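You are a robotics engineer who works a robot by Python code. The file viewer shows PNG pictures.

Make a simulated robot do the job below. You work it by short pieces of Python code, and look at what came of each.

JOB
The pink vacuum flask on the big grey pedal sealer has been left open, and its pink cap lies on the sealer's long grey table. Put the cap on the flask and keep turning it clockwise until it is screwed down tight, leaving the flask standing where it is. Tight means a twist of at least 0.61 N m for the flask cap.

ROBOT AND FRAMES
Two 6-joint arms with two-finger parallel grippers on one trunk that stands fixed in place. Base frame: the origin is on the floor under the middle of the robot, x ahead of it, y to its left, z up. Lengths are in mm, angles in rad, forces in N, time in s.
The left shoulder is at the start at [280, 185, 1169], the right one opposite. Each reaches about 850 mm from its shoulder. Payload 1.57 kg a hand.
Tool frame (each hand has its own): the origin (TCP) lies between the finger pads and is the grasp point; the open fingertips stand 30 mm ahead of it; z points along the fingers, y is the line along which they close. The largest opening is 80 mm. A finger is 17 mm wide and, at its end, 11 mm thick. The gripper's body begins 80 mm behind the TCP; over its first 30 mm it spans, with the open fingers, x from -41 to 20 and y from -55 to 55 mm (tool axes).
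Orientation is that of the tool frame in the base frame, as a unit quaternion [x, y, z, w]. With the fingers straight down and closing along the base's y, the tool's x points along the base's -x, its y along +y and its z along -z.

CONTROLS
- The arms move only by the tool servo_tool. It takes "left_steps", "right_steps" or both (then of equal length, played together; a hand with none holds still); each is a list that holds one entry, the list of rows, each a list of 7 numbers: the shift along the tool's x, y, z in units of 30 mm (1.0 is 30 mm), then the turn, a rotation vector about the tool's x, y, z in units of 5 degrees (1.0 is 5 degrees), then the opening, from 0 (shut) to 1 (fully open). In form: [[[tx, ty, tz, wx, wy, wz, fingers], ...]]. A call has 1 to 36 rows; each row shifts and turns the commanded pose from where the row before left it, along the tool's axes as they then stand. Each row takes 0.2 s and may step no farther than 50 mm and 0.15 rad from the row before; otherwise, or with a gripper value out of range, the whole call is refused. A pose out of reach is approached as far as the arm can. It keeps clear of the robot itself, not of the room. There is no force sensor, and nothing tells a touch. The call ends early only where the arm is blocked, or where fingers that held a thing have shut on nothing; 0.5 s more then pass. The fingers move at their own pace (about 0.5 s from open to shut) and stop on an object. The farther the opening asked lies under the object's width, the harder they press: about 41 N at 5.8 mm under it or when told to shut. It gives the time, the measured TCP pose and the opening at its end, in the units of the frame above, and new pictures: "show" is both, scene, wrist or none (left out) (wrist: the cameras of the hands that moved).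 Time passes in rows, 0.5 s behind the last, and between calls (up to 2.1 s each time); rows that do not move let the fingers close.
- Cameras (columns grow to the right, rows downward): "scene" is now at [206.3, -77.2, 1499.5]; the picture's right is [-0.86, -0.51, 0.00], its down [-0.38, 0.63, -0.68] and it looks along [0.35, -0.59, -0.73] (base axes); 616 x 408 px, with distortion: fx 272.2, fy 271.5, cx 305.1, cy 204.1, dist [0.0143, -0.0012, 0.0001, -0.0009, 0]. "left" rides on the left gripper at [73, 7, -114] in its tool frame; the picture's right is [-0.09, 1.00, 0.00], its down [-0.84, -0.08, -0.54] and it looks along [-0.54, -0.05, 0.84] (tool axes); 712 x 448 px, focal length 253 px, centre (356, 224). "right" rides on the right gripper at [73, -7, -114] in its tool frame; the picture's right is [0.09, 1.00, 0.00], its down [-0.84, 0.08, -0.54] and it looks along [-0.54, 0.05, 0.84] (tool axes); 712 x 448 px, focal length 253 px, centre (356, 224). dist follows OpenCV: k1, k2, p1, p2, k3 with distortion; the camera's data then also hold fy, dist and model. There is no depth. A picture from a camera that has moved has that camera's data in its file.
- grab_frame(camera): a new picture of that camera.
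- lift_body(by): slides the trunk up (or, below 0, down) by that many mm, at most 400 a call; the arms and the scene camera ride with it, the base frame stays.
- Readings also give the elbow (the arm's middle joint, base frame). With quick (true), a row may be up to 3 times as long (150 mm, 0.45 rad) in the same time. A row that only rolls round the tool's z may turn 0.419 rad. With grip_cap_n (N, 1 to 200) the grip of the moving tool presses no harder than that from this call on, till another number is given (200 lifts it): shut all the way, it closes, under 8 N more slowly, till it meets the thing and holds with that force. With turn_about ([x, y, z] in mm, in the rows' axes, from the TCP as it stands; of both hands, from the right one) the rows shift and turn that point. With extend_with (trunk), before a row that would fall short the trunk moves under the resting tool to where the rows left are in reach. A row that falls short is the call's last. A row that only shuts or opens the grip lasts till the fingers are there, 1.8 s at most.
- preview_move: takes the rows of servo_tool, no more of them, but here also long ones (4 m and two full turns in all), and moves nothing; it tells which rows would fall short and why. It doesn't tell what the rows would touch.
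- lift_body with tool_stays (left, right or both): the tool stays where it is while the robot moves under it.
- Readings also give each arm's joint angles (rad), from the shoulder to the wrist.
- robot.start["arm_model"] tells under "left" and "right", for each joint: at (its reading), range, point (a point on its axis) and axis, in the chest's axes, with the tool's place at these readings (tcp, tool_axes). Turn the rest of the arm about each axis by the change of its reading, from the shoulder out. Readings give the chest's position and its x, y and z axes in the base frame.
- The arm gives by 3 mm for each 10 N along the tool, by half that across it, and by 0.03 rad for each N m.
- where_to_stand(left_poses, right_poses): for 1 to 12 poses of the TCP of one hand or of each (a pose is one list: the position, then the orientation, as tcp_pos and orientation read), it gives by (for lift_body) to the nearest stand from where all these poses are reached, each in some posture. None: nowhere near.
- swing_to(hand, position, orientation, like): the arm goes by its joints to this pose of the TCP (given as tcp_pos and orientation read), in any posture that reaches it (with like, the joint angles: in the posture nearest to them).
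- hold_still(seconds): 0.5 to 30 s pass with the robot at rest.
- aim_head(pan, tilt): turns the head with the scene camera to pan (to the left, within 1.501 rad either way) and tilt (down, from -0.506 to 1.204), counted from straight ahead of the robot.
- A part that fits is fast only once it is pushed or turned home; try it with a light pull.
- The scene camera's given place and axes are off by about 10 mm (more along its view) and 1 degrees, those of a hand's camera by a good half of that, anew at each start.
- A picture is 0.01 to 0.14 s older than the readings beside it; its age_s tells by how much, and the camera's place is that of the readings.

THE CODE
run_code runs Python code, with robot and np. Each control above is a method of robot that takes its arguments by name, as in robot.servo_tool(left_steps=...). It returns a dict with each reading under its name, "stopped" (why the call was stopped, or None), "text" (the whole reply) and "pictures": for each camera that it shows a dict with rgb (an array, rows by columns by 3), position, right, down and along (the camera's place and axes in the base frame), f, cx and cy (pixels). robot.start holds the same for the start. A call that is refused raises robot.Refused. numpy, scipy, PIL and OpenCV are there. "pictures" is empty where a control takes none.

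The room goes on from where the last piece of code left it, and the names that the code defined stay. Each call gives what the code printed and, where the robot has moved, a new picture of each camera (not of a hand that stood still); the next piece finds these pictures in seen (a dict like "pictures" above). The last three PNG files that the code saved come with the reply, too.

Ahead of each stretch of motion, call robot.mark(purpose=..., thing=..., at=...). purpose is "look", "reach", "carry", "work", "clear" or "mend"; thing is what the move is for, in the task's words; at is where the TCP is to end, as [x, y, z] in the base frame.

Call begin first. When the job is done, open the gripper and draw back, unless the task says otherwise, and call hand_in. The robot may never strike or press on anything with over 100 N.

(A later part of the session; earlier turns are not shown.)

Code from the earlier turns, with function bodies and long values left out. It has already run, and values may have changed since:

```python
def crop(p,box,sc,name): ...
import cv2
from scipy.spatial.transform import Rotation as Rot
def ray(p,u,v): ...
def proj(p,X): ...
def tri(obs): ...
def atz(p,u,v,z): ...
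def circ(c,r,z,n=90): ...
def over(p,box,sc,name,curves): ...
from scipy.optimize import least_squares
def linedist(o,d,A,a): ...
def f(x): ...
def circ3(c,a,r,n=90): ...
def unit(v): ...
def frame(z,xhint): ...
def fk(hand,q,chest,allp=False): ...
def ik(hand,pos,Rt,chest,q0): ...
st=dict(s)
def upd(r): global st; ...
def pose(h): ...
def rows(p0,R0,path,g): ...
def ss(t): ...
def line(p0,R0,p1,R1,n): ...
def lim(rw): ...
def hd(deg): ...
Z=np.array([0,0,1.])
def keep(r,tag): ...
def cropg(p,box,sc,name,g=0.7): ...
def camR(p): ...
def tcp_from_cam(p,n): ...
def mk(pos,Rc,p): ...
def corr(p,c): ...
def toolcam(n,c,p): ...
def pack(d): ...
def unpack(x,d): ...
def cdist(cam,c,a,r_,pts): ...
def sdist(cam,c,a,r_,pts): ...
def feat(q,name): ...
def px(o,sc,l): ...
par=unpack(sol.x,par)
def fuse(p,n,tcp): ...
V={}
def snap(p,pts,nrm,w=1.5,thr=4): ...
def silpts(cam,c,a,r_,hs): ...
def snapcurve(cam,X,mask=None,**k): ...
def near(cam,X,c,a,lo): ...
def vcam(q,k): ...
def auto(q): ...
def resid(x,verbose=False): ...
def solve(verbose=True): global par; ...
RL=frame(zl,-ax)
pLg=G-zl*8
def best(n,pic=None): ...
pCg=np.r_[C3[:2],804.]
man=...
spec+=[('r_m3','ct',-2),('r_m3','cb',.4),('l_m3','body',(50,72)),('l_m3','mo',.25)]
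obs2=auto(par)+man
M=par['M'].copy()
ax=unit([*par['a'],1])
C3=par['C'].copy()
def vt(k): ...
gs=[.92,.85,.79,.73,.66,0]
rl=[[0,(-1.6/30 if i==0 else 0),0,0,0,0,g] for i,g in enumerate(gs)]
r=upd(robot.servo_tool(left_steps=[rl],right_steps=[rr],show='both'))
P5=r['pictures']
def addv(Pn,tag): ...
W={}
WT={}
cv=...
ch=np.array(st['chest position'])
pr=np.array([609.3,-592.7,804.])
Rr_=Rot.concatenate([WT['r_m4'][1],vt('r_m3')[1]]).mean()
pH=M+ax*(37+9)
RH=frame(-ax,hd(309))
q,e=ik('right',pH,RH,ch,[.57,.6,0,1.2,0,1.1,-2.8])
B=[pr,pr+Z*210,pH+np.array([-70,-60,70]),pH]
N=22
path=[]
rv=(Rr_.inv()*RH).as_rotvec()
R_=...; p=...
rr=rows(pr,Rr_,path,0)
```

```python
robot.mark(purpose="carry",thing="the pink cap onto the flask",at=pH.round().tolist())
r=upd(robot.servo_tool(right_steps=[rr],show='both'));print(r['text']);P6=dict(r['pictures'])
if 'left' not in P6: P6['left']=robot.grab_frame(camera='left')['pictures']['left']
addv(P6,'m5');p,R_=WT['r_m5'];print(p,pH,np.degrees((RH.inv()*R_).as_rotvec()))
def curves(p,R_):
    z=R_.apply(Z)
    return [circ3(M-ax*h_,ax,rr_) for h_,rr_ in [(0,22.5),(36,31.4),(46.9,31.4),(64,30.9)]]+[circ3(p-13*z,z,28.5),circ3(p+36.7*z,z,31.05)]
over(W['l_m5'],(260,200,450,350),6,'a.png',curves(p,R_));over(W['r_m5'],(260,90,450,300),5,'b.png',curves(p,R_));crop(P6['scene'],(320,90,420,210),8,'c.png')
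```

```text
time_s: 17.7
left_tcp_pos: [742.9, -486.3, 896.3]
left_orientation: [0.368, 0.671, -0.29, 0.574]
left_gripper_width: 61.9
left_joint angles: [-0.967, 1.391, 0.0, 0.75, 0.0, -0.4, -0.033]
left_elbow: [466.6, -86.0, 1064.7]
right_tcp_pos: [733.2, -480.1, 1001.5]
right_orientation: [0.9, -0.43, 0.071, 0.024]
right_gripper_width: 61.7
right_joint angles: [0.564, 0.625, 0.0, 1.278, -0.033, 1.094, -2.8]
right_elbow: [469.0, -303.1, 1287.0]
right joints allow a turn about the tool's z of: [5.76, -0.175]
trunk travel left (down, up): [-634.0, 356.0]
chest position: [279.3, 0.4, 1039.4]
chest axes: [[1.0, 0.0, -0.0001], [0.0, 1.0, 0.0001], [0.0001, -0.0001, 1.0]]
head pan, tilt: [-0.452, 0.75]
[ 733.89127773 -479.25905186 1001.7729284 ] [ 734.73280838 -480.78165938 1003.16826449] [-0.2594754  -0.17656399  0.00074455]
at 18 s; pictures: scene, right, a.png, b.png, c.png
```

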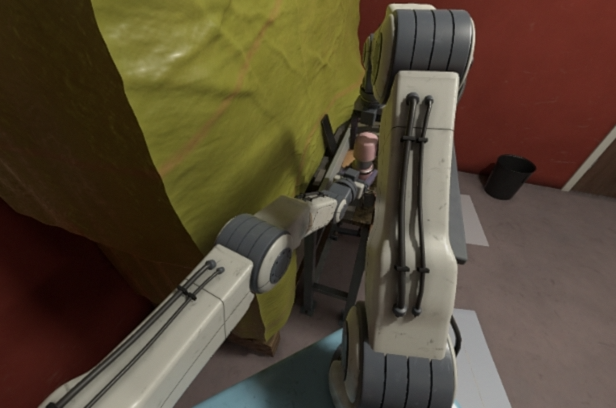

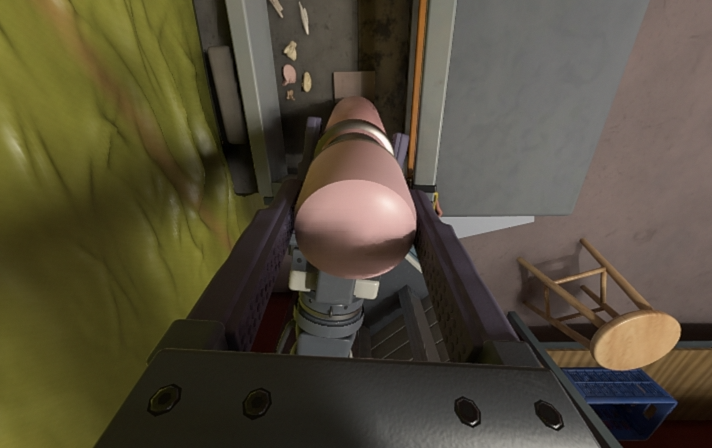

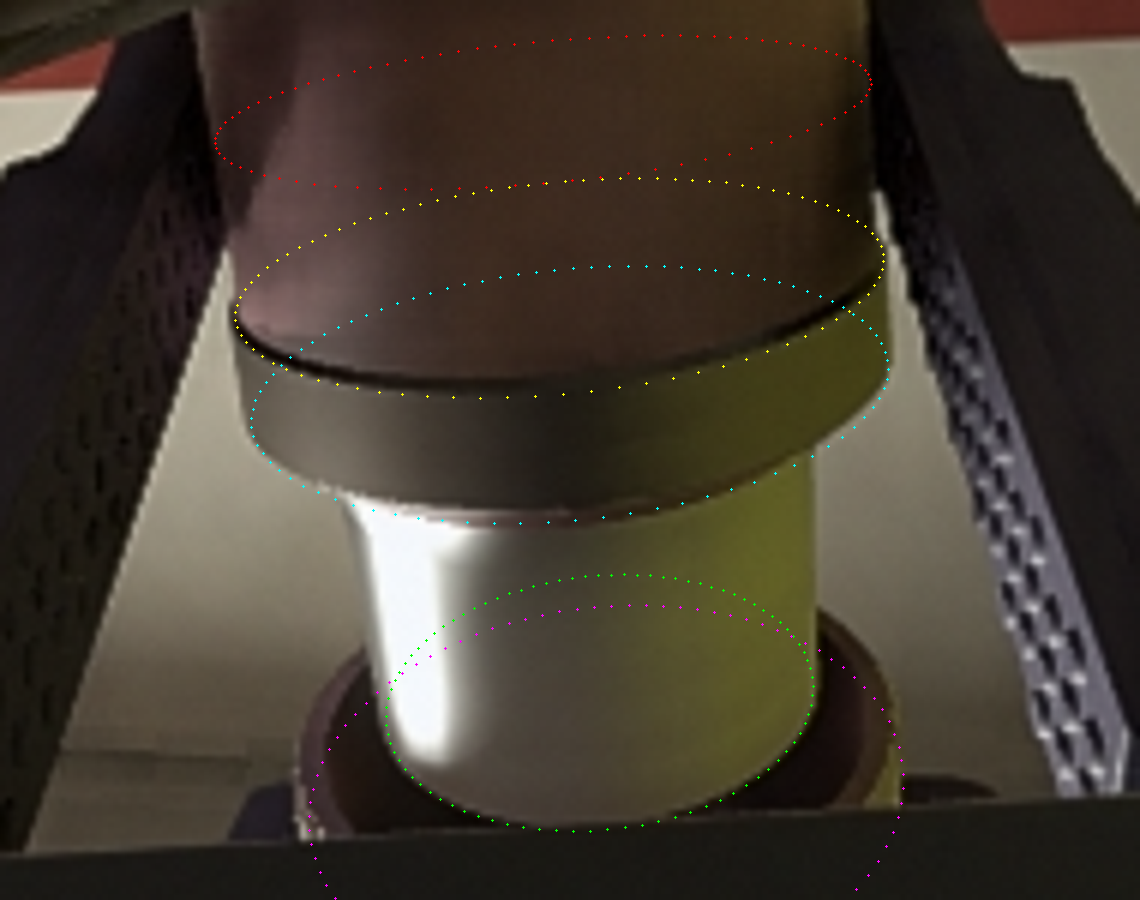

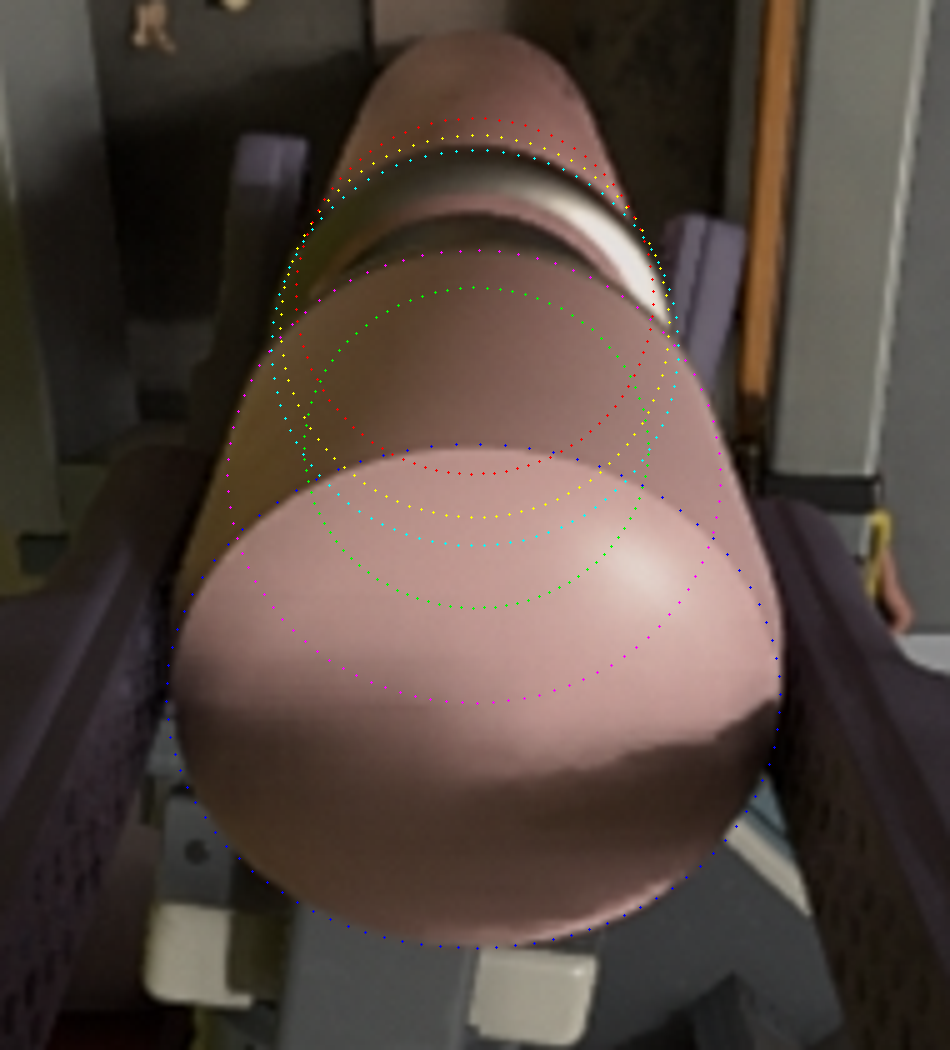

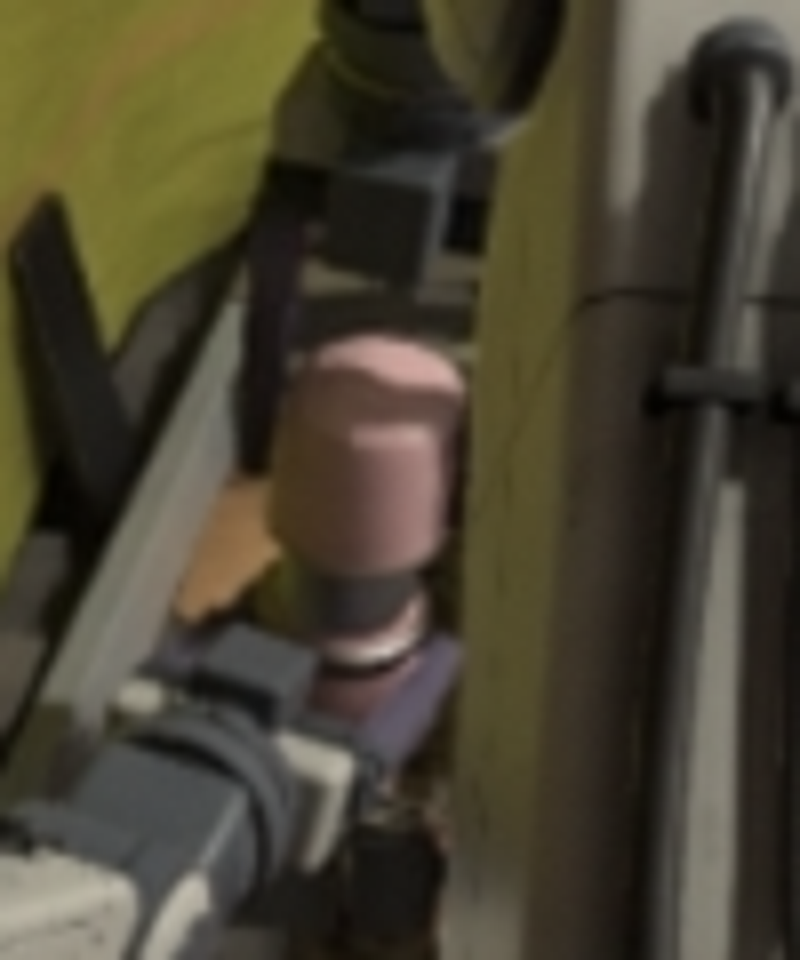

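```python
Lc,Rc_=W['l_m5'],W['r_m5'];pT,RT=WT['r_m5']
oL=dict(rim=px((260,200),6,[(362,651),(325,685),(301,735),(296,770),(822,607),(860,638),(888,685),(898,730)]),
 rin=px((260,200),6,[(370,680),(340,710),(326,760),(335,805),(822,640),(852,672),(868,730),(858,785)]),
 band=px((260,200),6,[(260,348),(330,378),(420,392),(520,391),(620,381),(720,359),(810,325),(860,295)]),
 mo=px((260,200),6,[(400,760),(440,797),(500,820),(700,810),(770,775),(808,730)]),
 body=px((260,200),6,[(195,30),(208,100),(868,30),(874,180)]))
oR=dict(band=px((260,90),5,[(480,146),(400,158),(345,190),(560,163),(615,203)]),
 body=px((260,90),5,[(333,175),(363,105),(628,195),(590,105)]),
 cb=px((260,90),5,[(475,250),(380,268),(310,312),(570,270),(650,318)]))
X=circ3(pT-13*RT.apply(Z),RT.apply(Z),28.5,49);oR['ct']=snapcurve(Rc_,X,w=2)
def rf(x,v=False):
    cl=corr(Lc,x[0:6]);dR=Rot.from_rotvec(np.radians(x[9:12]));p=pT+RT.apply(x[6:9]);R_=RT*dR
    cr=mk(p+R_.apply(RT.inv().apply(Rc_['position']-pT)),R_*RT.inv()*camR(Rc_),Rc_)
    z=R_.apply(unit([x[15],x[16],1]));ct=p+R_.apply(x[12:15]+[0,0,-13]);cb=ct+z*(49.7+x[18])
    o=[cdist(cl,cb,z,31.,oL['rim']),cdist(cl,cb,z,x[17],oL['rin'])*.5,cdist(cl,M-ax*46.9,ax,31.4,oL['band']),cdist(cl,M,ax,22.5,oL['mo']),sdist(cl,M-ax*70,ax,30.9,oL['body']),
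       cdist(cr,M-ax*46.9,ax,31.4,oR['band']),sdist(cr,M-ax*100,ax,30.9,oR['body']),cdist(cr,cb,z,31.,oR['cb']),cdist(cr,ct,z,28.5,oR['ct'])*.4]
    if v: print([np.abs(e).max().round(2) for e in o]);return p,R_,cb,z,cl,cr
    return np.r_[np.concatenate(o)/.4,x[:6]/[1,1,1,.2,.2,.2],x[6:12]/[1.5,1.5,1.5,.3,.3,.3],x[12:17]/[.6,.3,.7,.006,.004],x[18]/1.]
x0=np.zeros(19);x0[17]=28
so=least_squares(rf,x0);p,R_,cb,zc,cLf,cRf=rf(so.x,True);print(so.x.round(3));print(np.sqrt(np.diag(np.linalg.inv(so.jac.T@so.jac))).round(2))
print('mouth in tool',R_.inv().apply(M-p).round(2),'cap rim in tool',R_.inv().apply(cb-p).round(2),'flask axis',R_.inv().apply(-ax).round(4),'cap axis',R_.inv().apply(zc).round(4))
cvs=curves(p,R_)[:4]+[circ3(cb,zc,31),circ3(cb,zc,so.x[17]),circ3(M-ax*190,ax,30.9)]
over(cLf,(260,200,450,350),6,'a.png',cvs);over(cRf,(290,60,420,190),8,'b.png',cvs)
```

```text
[np.float64(0.5), np.float64(0.65), np.float64(0.49), np.float64(0.73), np.float64(0.55), np.float64(0.43), np.float64(0.47), np.float64(0.25), np.float64(0.58)]
[ 1.8800e-01  1.0640e+00  1.0040e+00  1.7500e-01 -5.9000e-02  2.2800e-01
  9.5800e-01  7.2700e-01  3.7160e+00  3.8300e-01 -3.4100e-01 -9.0000e-03
 -5.7400e-01  1.7500e-01  7.8500e-01  2.0000e-03  1.0000e-03  2.7945e+01
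  1.2530e+00]
[0.45 0.31 0.37 0.15 0.18 0.12 0.36 0.23 0.78 0.1  0.18 0.3  0.14 0.1
 0.22 0.   0.   0.2  0.65]
mouth in tool [ 1.33 -0.38 41.15] cap rim in tool [-0.48  0.23 38.74] flask axis [0.009  0.0021 1.    ] cap axis [0.0019 0.001  1.    ]
at 18 s; pictures: a.png, b.png
```

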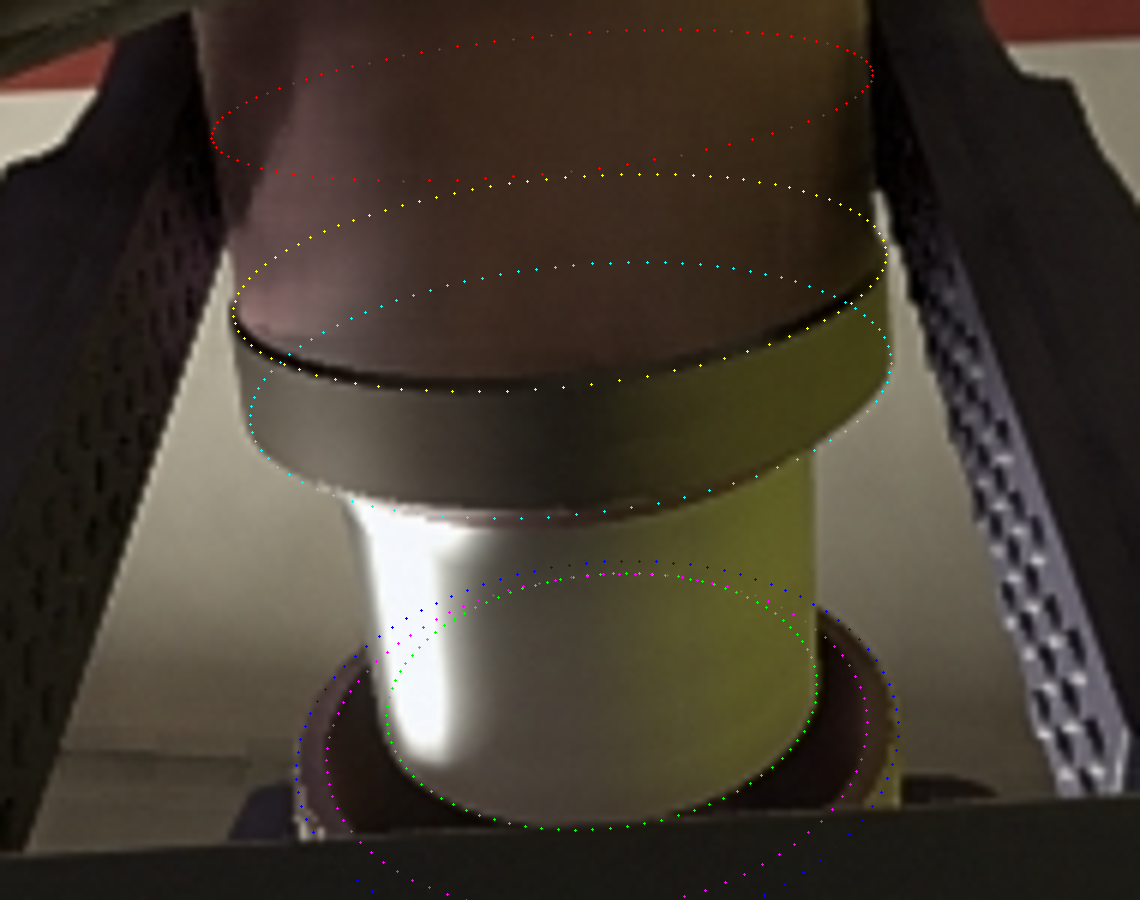

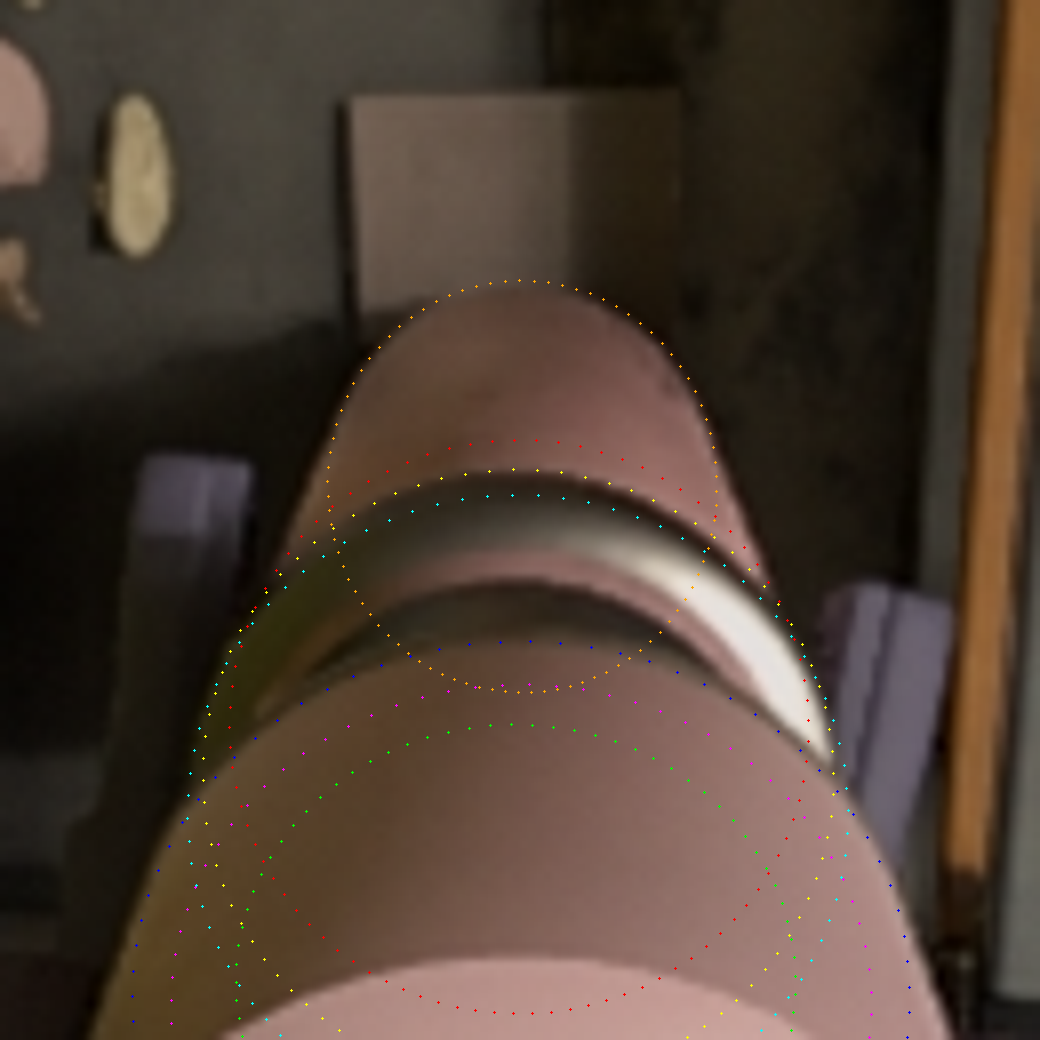

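```python
I=Rot.identity()
dR=Rot.from_rotvec([-0.001,0.007,0])
tgt=np.array([1.6,-0.4,20.])
path=[]
for i in range(1,6):
    a=ss(i/2.);path.append((np.array([tgt[0]*a,tgt[1]*a,tgt[2]*ss(i/5)]),Rot.from_rotvec(dR.as_rotvec()*a)))
rr=rows(np.zeros(3),I,path,0)
robot.mark(purpose="carry",thing="the pink cap onto the flask",at=(pH-ax*33).round().tolist())
def step(tag,**kw):
    r=upd(robot.servo_tool(show='both',**kw));Pn=dict(r['pictures'])
    for n in ('left','right'):
        if n not in Pn: Pn[n]=robot.grab_frame(camera=n)['pictures'][n]
    addv(Pn,tag);PP[tag]=Pn;SS[tag]=dict(st);p,R_=WT['r_'+tag];pl,Rl=WT['l_'+tag]
    print(tag,'stopped',r['stopped'],'t',st['time_s'],'\n R rel hover',RH.inv().apply(p-pH).round(1),np.degrees((RH.inv()*R_).as_rotvec()).round(2),st['right_gripper_width'],st['right_joint angles'],
      '\n L rel',RL.inv().apply(pl-pLg).round(1),np.degrees((RL.inv()*Rl).as_rotvec()).round(2),st['left_gripper_width'],st['left_joint angles'])
    return r
PP={};SS={}
r=step('d1',right_steps=[rr])
def Lv(tag): d=dict(cLf);d['rgb']=PP[tag]['left']['rgb'];return d
def fl(): return [circ3(M-ax*h_,ax,rr_) for h_,rr_ in [(36,31.4),(46.9,31.4)]]
over(Lv('d1'),(260,200,450,350),6,'a.png',fl()+[circ3(M-ax*17.6,ax,31)])
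```

```text
d1 stopped None t 19.0 
 R rel hover [ 0.8 -0.  20.9] [-0.44  0.45  0.03] 61.7 [0.562, 0.651, 0.0, 1.3, -0.044, 1.035, -2.793] 
 L rel [-0.6 -0.2  0.8] [ 0.11 -0.05 -0.1 ] 61.9 [-0.967, 1.391, 0.0, 0.752, 0.0, -0.398, -0.033]
at 19 s; pictures: scene, right, a.png
```

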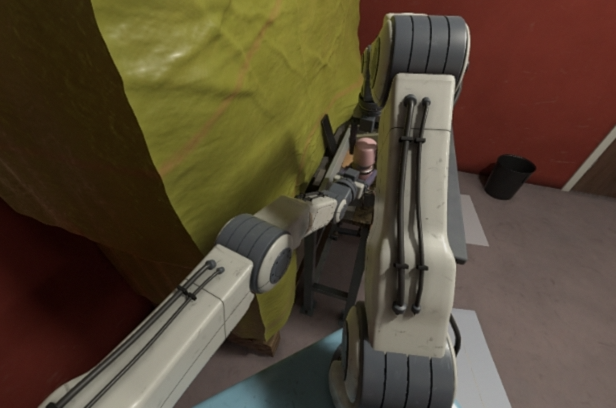

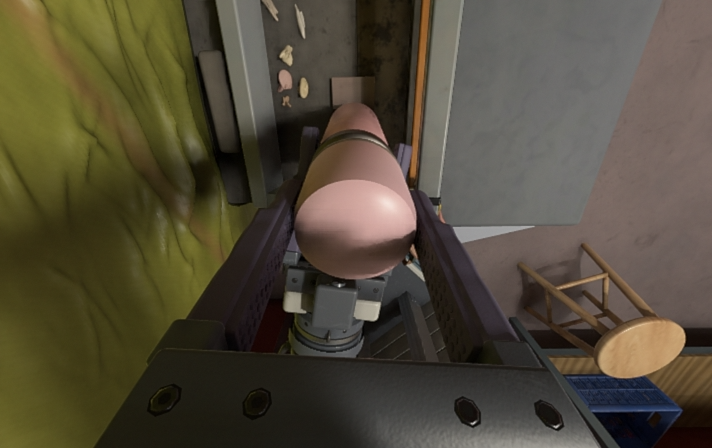

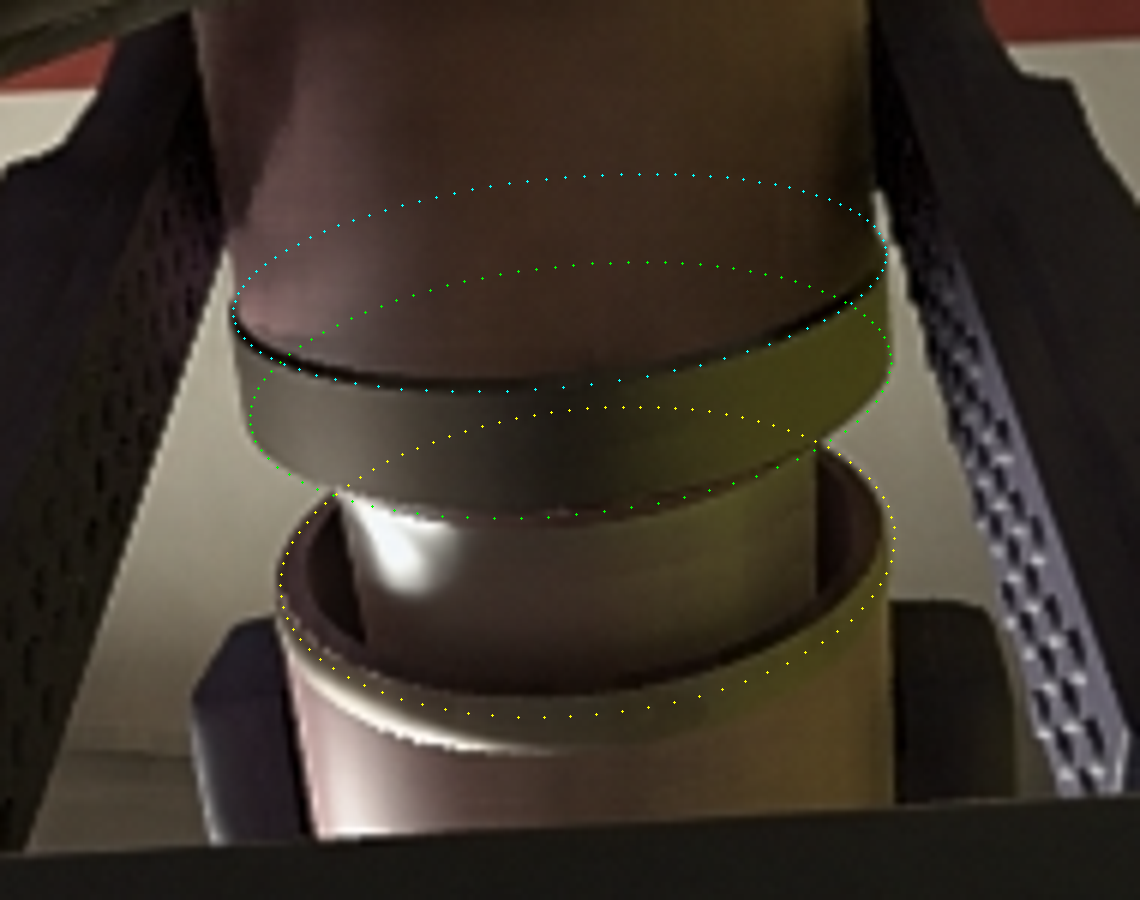

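```python
r=step('d2',right_steps=[[[0,0,d/30,0,0,0,0] for d in (4,4,3,2)]])
over(Lv('d2'),(260,200,450,350),6,'a.png',fl()+[circ3(M-ax*30.6,ax,31)])
cropg(Lv('d2'),(260,200,450,350),6,'b.png')
```

```text
d2 stopped None t 20.0 
 R rel hover [-0.5 -1.5 33.4] [-0.53  0.1  -0.05] 61.7 [0.56, 0.672, 0.0, 1.311, -0.045, 1.011, -2.787] 
 L rel [-0.6  0.3  1. ] [ 0.06 -0.06 -0.3 ] 61.9 [-0.967, 1.393, 0.0, 0.749, -0.002, -0.398, -0.03]
at 20 s; pictures: scene, right, a.png, b.png
```

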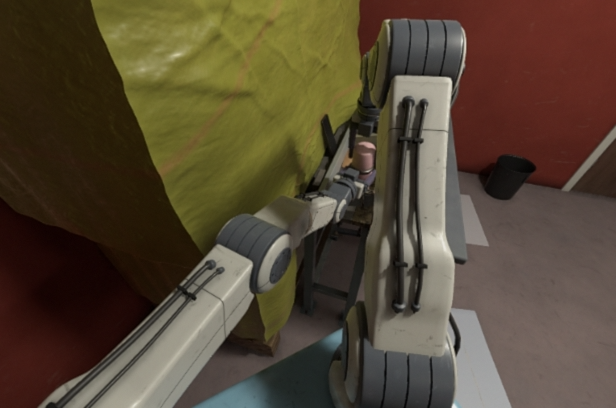

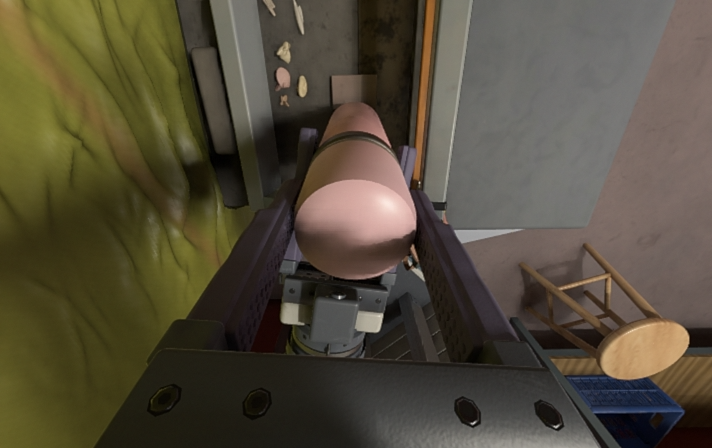

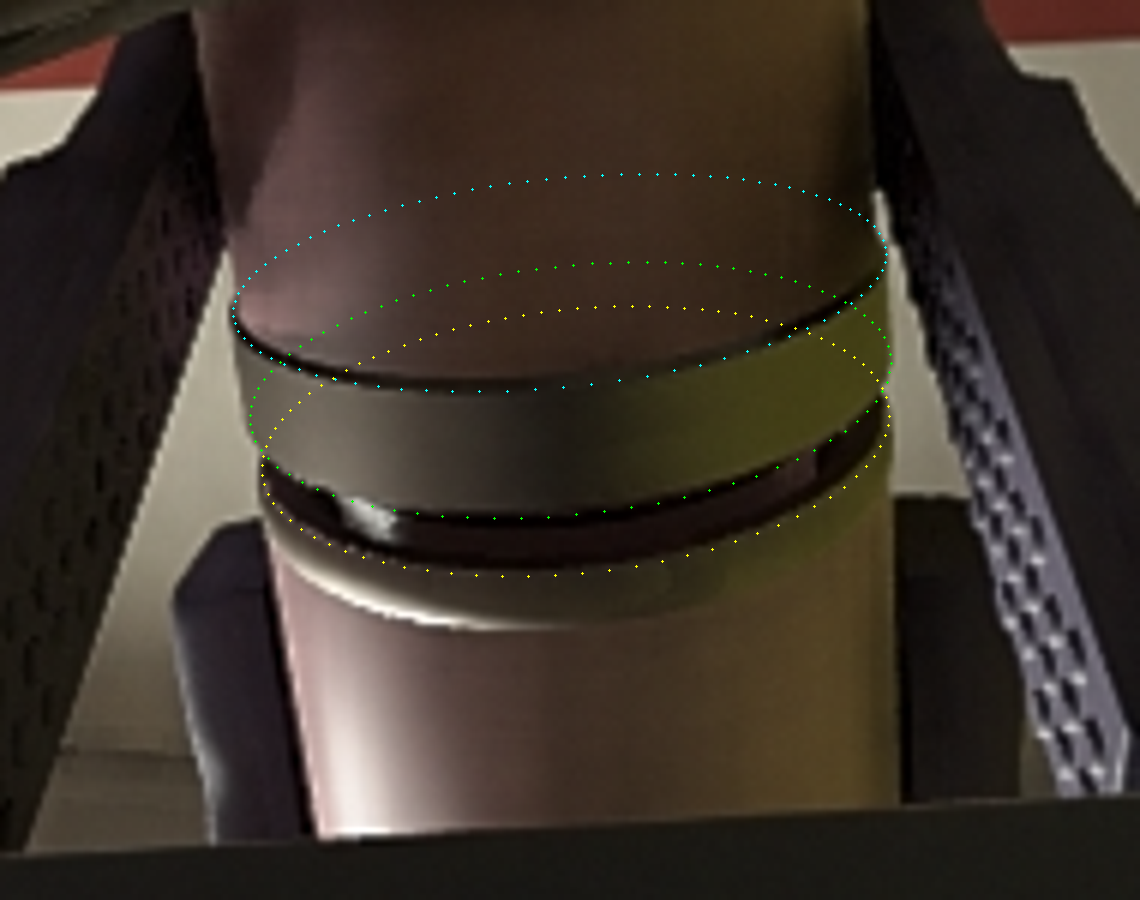

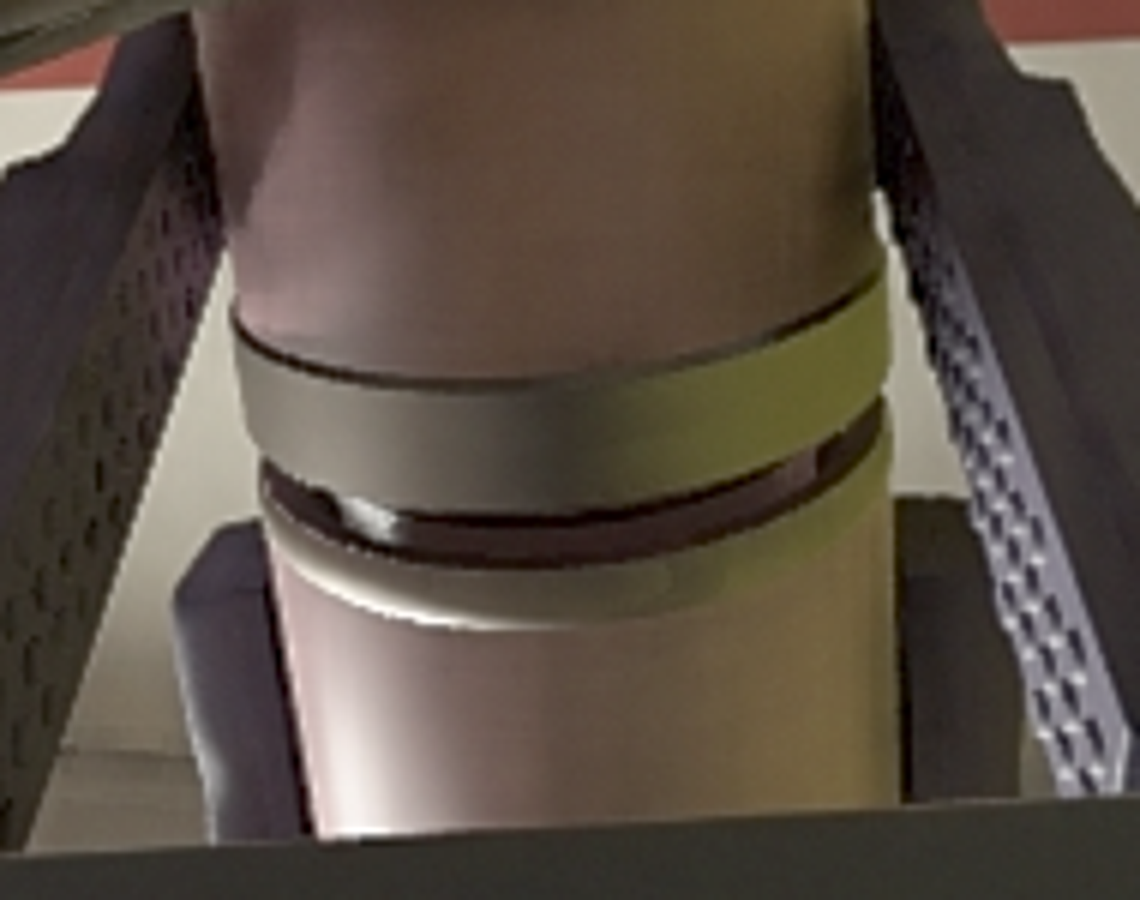

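```python
def gray(p): return cv2.cvtColor(np.asarray(p['rgb']).astype(np.uint8),cv2.COLOR_RGB2GRAY).astype(np.float32)
def shift(a,b,box):
    x0,y0,x1,y1=box;A=gray(a)[y0:y1,x0:x1];Bm=gray(b)[y0:y1,x0:x1];w=np.eye(2,3,dtype=np.float32)
    try: cc,w=cv2.findTransformECC(A,Bm,w,cv2.MOTION_TRANSLATION,(3,100,1e-6),None,3)
    except Exception as e: return None
    return w[:,2].round(2),round(cc,3)
def lshift(a,b):
    print('  left view shifts: bar',shift(a,b,(140,20,460,170)),'far',shift(a,b,(520,110,700,300)),'flask',shift(a,b,(300,245,412,273)))
lshift(P6['left'],PP['d1']['left']);lshift(PP['d1']['left'],PP['d2']['left'])
e1=unit(np.cross(RL.apply([0,1,0]),ax));e2=RL.apply([0,1,0]);print(e1,e2)
for tag,up,sil in (('d1',[(300,682),(360,722),(450,747),(540,754),(620,747)],[(293,710),(318,830),(889,640),(894,790)]),('d2',[(280,550),(340,596),(420,622),(500,630),(580,625)],[(277,600),(318,830),(895,520),(901,790)])):
    up=px((260,200),6,up);sl=px((260,200),6,sil)
    f=lambda x: np.r_[cdist(cLf,M-ax*x[0]+e1*x[1]+e2*x[2],ax,31.2,up),sdist(cLf,M+e1*x[1]+e2*x[2],ax,31,sl),x[1]*.1]
    so=least_squares(f,[20,0,0]);print(tag,so.x.round(2),so.fun.round(1))
crop(PP['d1']['right'],(290,60,420,190),7,'a.png');crop(PP['d2']['right'],(290,60,420,190),7,'b.png')
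```

```text
left view shifts: bar (array([ 0.  , -0.03], dtype=float32), 0.999) far (array([ 0., -0.], dtype=float32), 0.987) flask (array([-0.03, -0.  ], dtype=float32), 1.0)
  left view shifts: bar (array([-1.36,  0.38], dtype=float32), 0.988) far (array([-0.62,  0.62], dtype=float32), 0.992) flask (array([ 0.39, -0.11], dtype=float32), 0.906)
[ 0.5523367  -0.82036563  0.14806892] [0.82607479 0.56247906 0.0348963 ]
d1 [13.11  1.61 -0.95] [ 0.7  0.2 -0.1 -0.1 -0.3  0.1 -0.8  0.2 -0.1  0.2]
d2 [25.81  0.28 -0.17] [-0.3 -0.1  0.3  0.2 -0.2  0.5 -0.3  0.5 -0.5  0. ]
at 20 s; pictures: a.png, b.png
```

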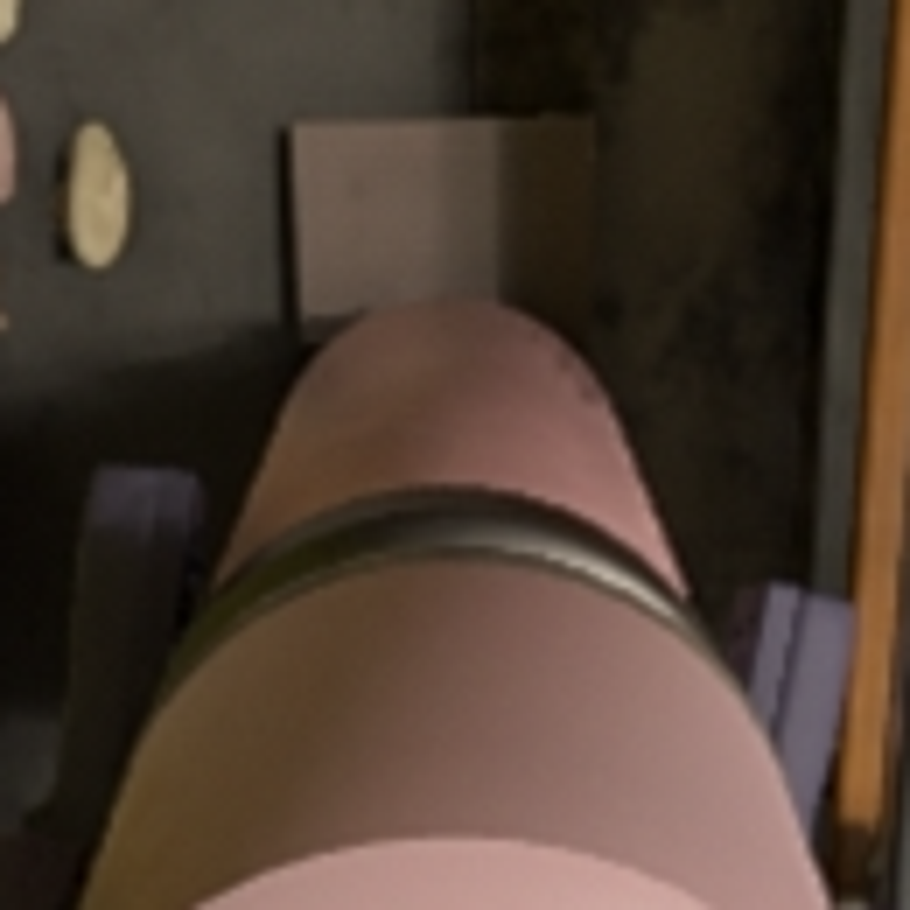

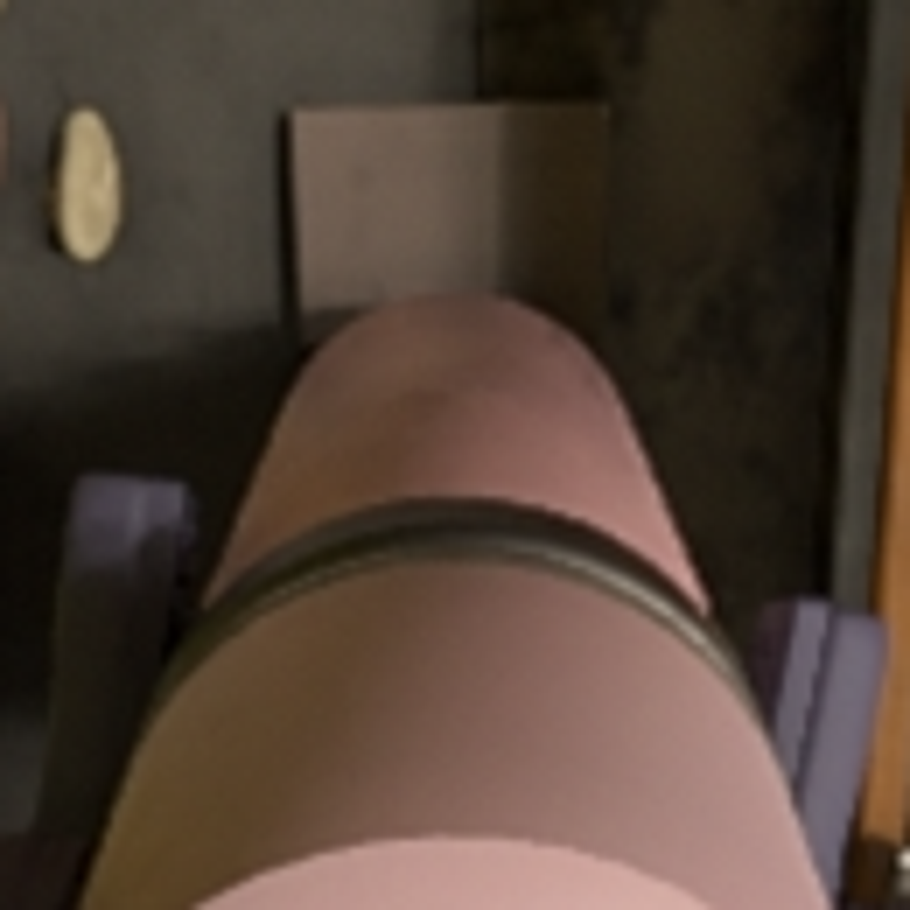

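```python
robot.mark(purpose="work",thing="screw the pink cap clockwise onto the flask",at=(pH-ax*37).round().tolist())
def turnrows(degs,pitch=3.5,g=0): return [[0,0,pitch*d/360/30,0,0,d/5,g] for d in degs]
degs=[10,15,18,18,18,18,18,18,17,15,10]
rr=[[-1/30,-.7/30,1.2/30,0,0,1,0]]+turnrows(degs);cmd=5+sum(degs);print(cmd)
r=step('t1',right_steps=[rr])
lshift(PP['d1']['left'],PP['t1']['left'])
over(Lv('t1'),(260,200,450,350),6,'a.png',fl()+[circ3(M-ax*25.8+e1*.28,ax,31.2)])
```

```text
180
t1 stopped None t 22.9 
 R rel hover [ 1.3 -1.  35.9] [-7.9000e-01 -1.6000e-01 -1.7993e+02] 61.7 [0.564, 0.672, 0.0, 1.316, -0.04, 0.997, 0.349] 
 L rel [-0.2 -0.1  0.8] [ 0.17 -0.05 -0.05] 61.9 [-0.965, 1.393, 0.0, 0.749, -0.009, -0.398, -0.026]
  left view shifts: bar (array([-0.96,  0.3 ], dtype=float32), 0.994) far (array([0.51, 0.1 ], dtype=float32), 0.954) flask (array([ 0.46, -0.  ], dtype=float32), 0.903)
at 23 s; pictures: scene, right, a.png
```

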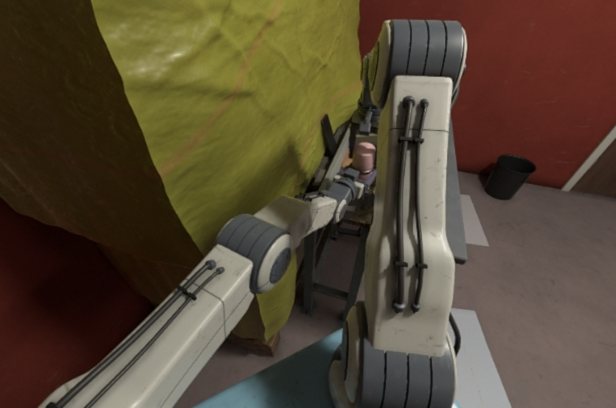

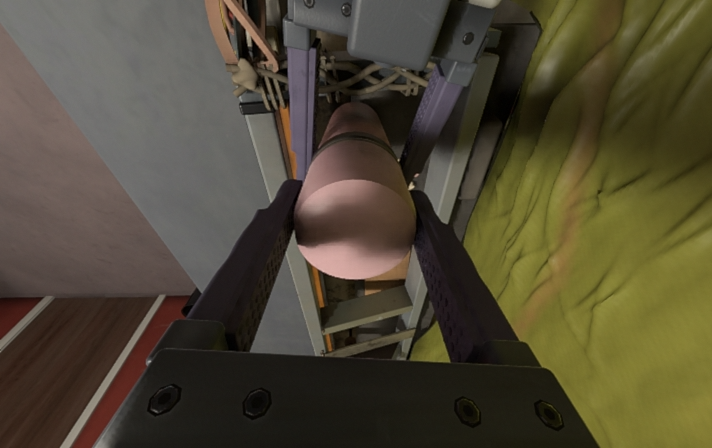

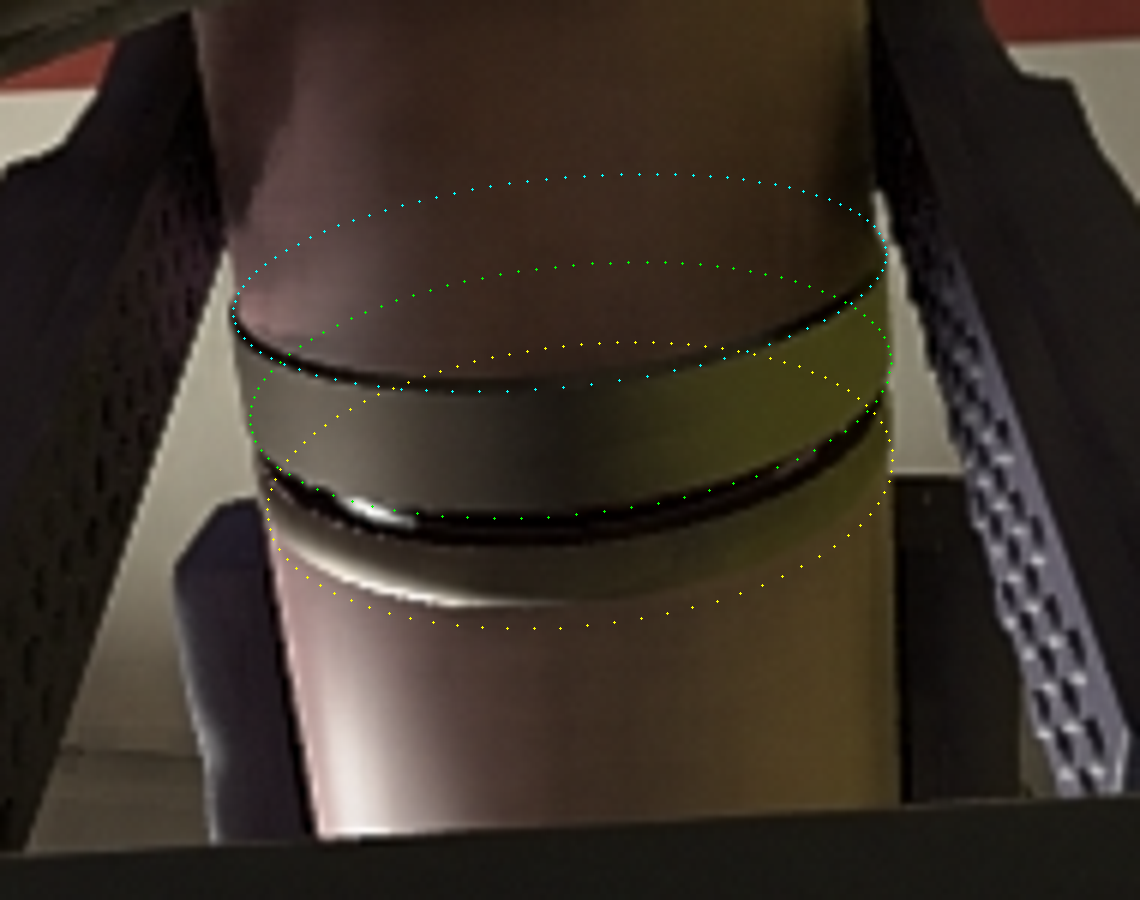

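```python
degs=[10,17,18,18,17,10];cmd+=sum(degs);print(cmd)
r=step('t2',right_steps=[turnrows(degs,4.5)])
def lag(tag,q0=-2.787,c0=0): print('  lag rad',round(np.radians(cmd-c0)-(SS[tag]['right_joint angles'][6]-q0),3))
lag('t2');lshift(PP['d1']['left'],PP['t2']['left'])
over(Lv('t2'),(260,200,450,350),6,'a.png',fl()+[circ3(M-ax*25.8+e1*.28,ax,31.2)])
```

```text
270
t2 stopped None t 24.6 
 R rel hover [ 0.7 -0.4 36.5] [ -0.75  -0.22 -89.91] 61.7 [0.562, 0.675, 0.0, 1.312, -0.045, 1.002, 1.925] 
 L rel [-0.2  0.1  1. ] [ 0.12  0.09 -0.21] 61.9 [-0.965, 1.393, 0.0, 0.747, -0.009, -0.394, -0.024]
  lag rad 0.0
  left view shifts: bar (array([-1.42,  0.08], dtype=float32), 0.988) far (array([0.11, 0.79], dtype=float32), 0.959) flask (array([0.48, 0.02], dtype=float32), 0.909)
at 25 s; pictures: scene, right, a.png
```

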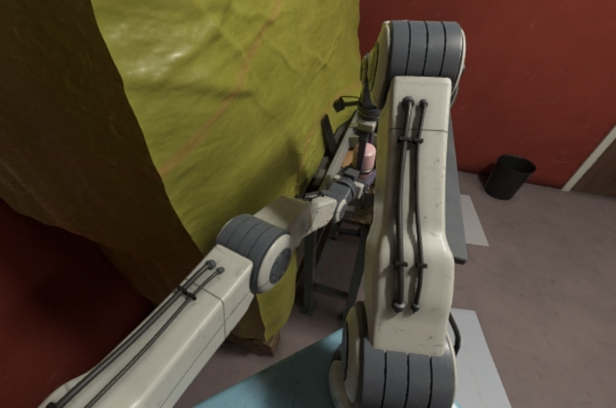

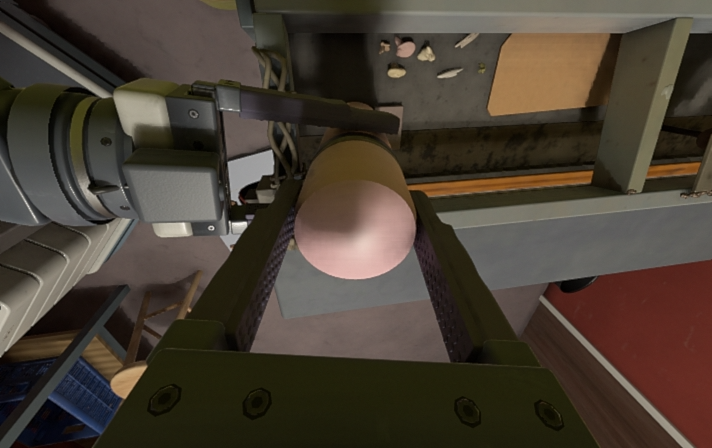

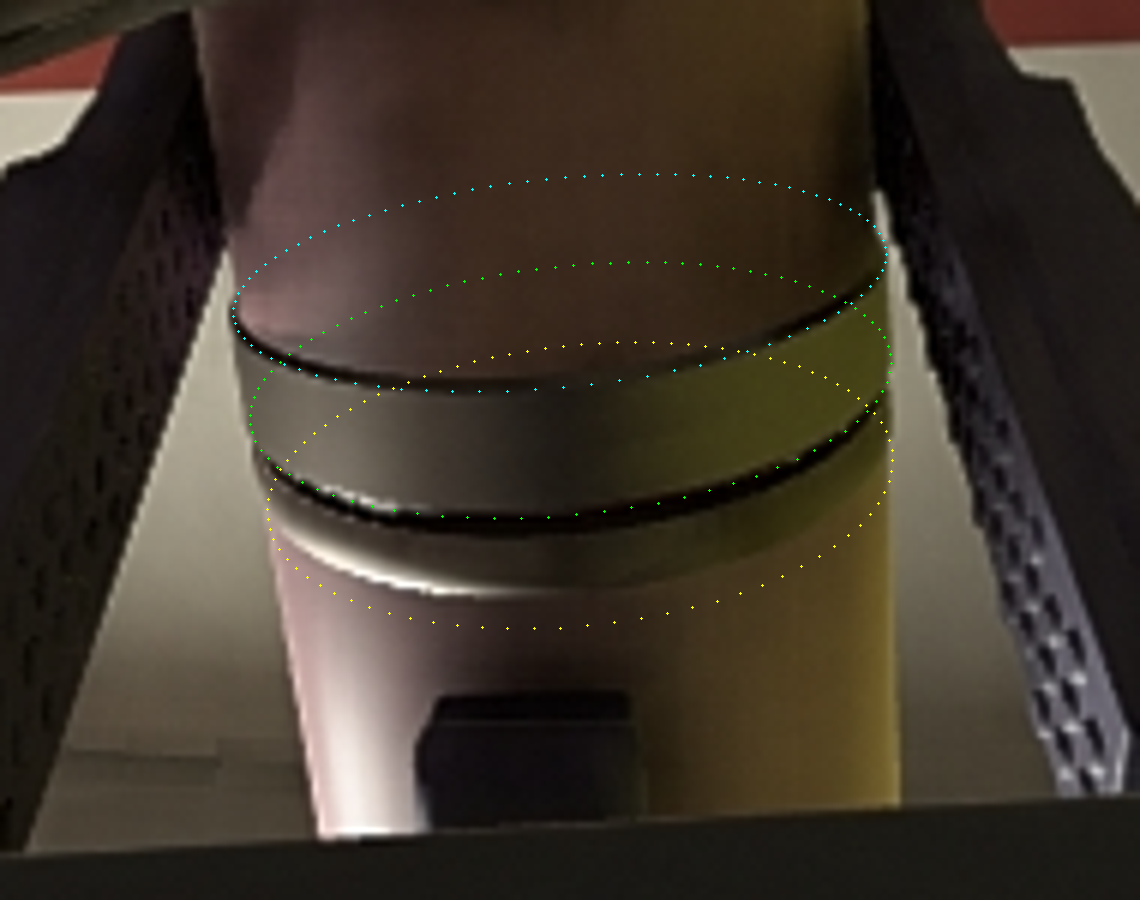

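```python
degs=[8,12,10];cmd+=sum(degs);print(cmd)
r=step('t3',right_steps=[turnrows(degs,4.)])
lag('t3');lshift(PP['d1']['left'],PP['t3']['left']);last='t3'
if np.radians(cmd)-(st['right_joint angles'][6]+2.787)<0.012 and r['stopped'] is None:
    degs=[9,11,8];cmd+=sum(degs);print(cmd)
    r=step('t4',right_steps=[turnrows(degs,4.)])
    lag('t4');lshift(PP['d1']['left'],PP['t4']['left']);last='t4'
over(Lv(last),(260,200,450,350),6,'a.png',fl()+[circ3(M-ax*25.8+e1*.28,ax,31.2)])
```

```text
300
t3 stopped None t 25.7 
 R rel hover [ 0.3  0.2 37.1] [ -0.53  -0.11 -60.01] 61.7 [0.564, 0.677, 0.0, 1.312, -0.042, 1.002, 2.442] 
 L rel [-0.9 -0.5  0.6] [ 0.07  0.12 -0.02] 61.9 [-0.967, 1.395, 0.0, 0.745, -0.005, -0.393, -0.028]
  lag rad 0.007
  left view shifts: bar (array([-0.61, -0.18], dtype=float32), 0.991) far (array([0.43, 0.21], dtype=float32), 0.936) flask (array([0.48, 0.07], dtype=float32), 0.911)
328
t4 stopped None t 26.9 
 R rel hover [-0.8 -0.2 38.4] [ -0.6    0.05 -31.71] 61.7 [0.562, 0.677, 0.0, 1.311, -0.045, 1.004, 2.941] 
 L rel [-0.9 -0.1  0.4] [ 0.02  0.08 -0.22] 61.9 [-0.965, 1.395, 0.0, 0.745, -0.007, -0.394, -0.026]
  lag rad -0.003
  left view shifts: bar (array([-1.31,  0.18], dtype=float32), 0.99) far (array([-0.29,  0.72], dtype=float32), 0.94) flask (array([0.47, 0.06], dtype=float32), 0.912)
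at 27 s; pictures: scene, right, a.png
```

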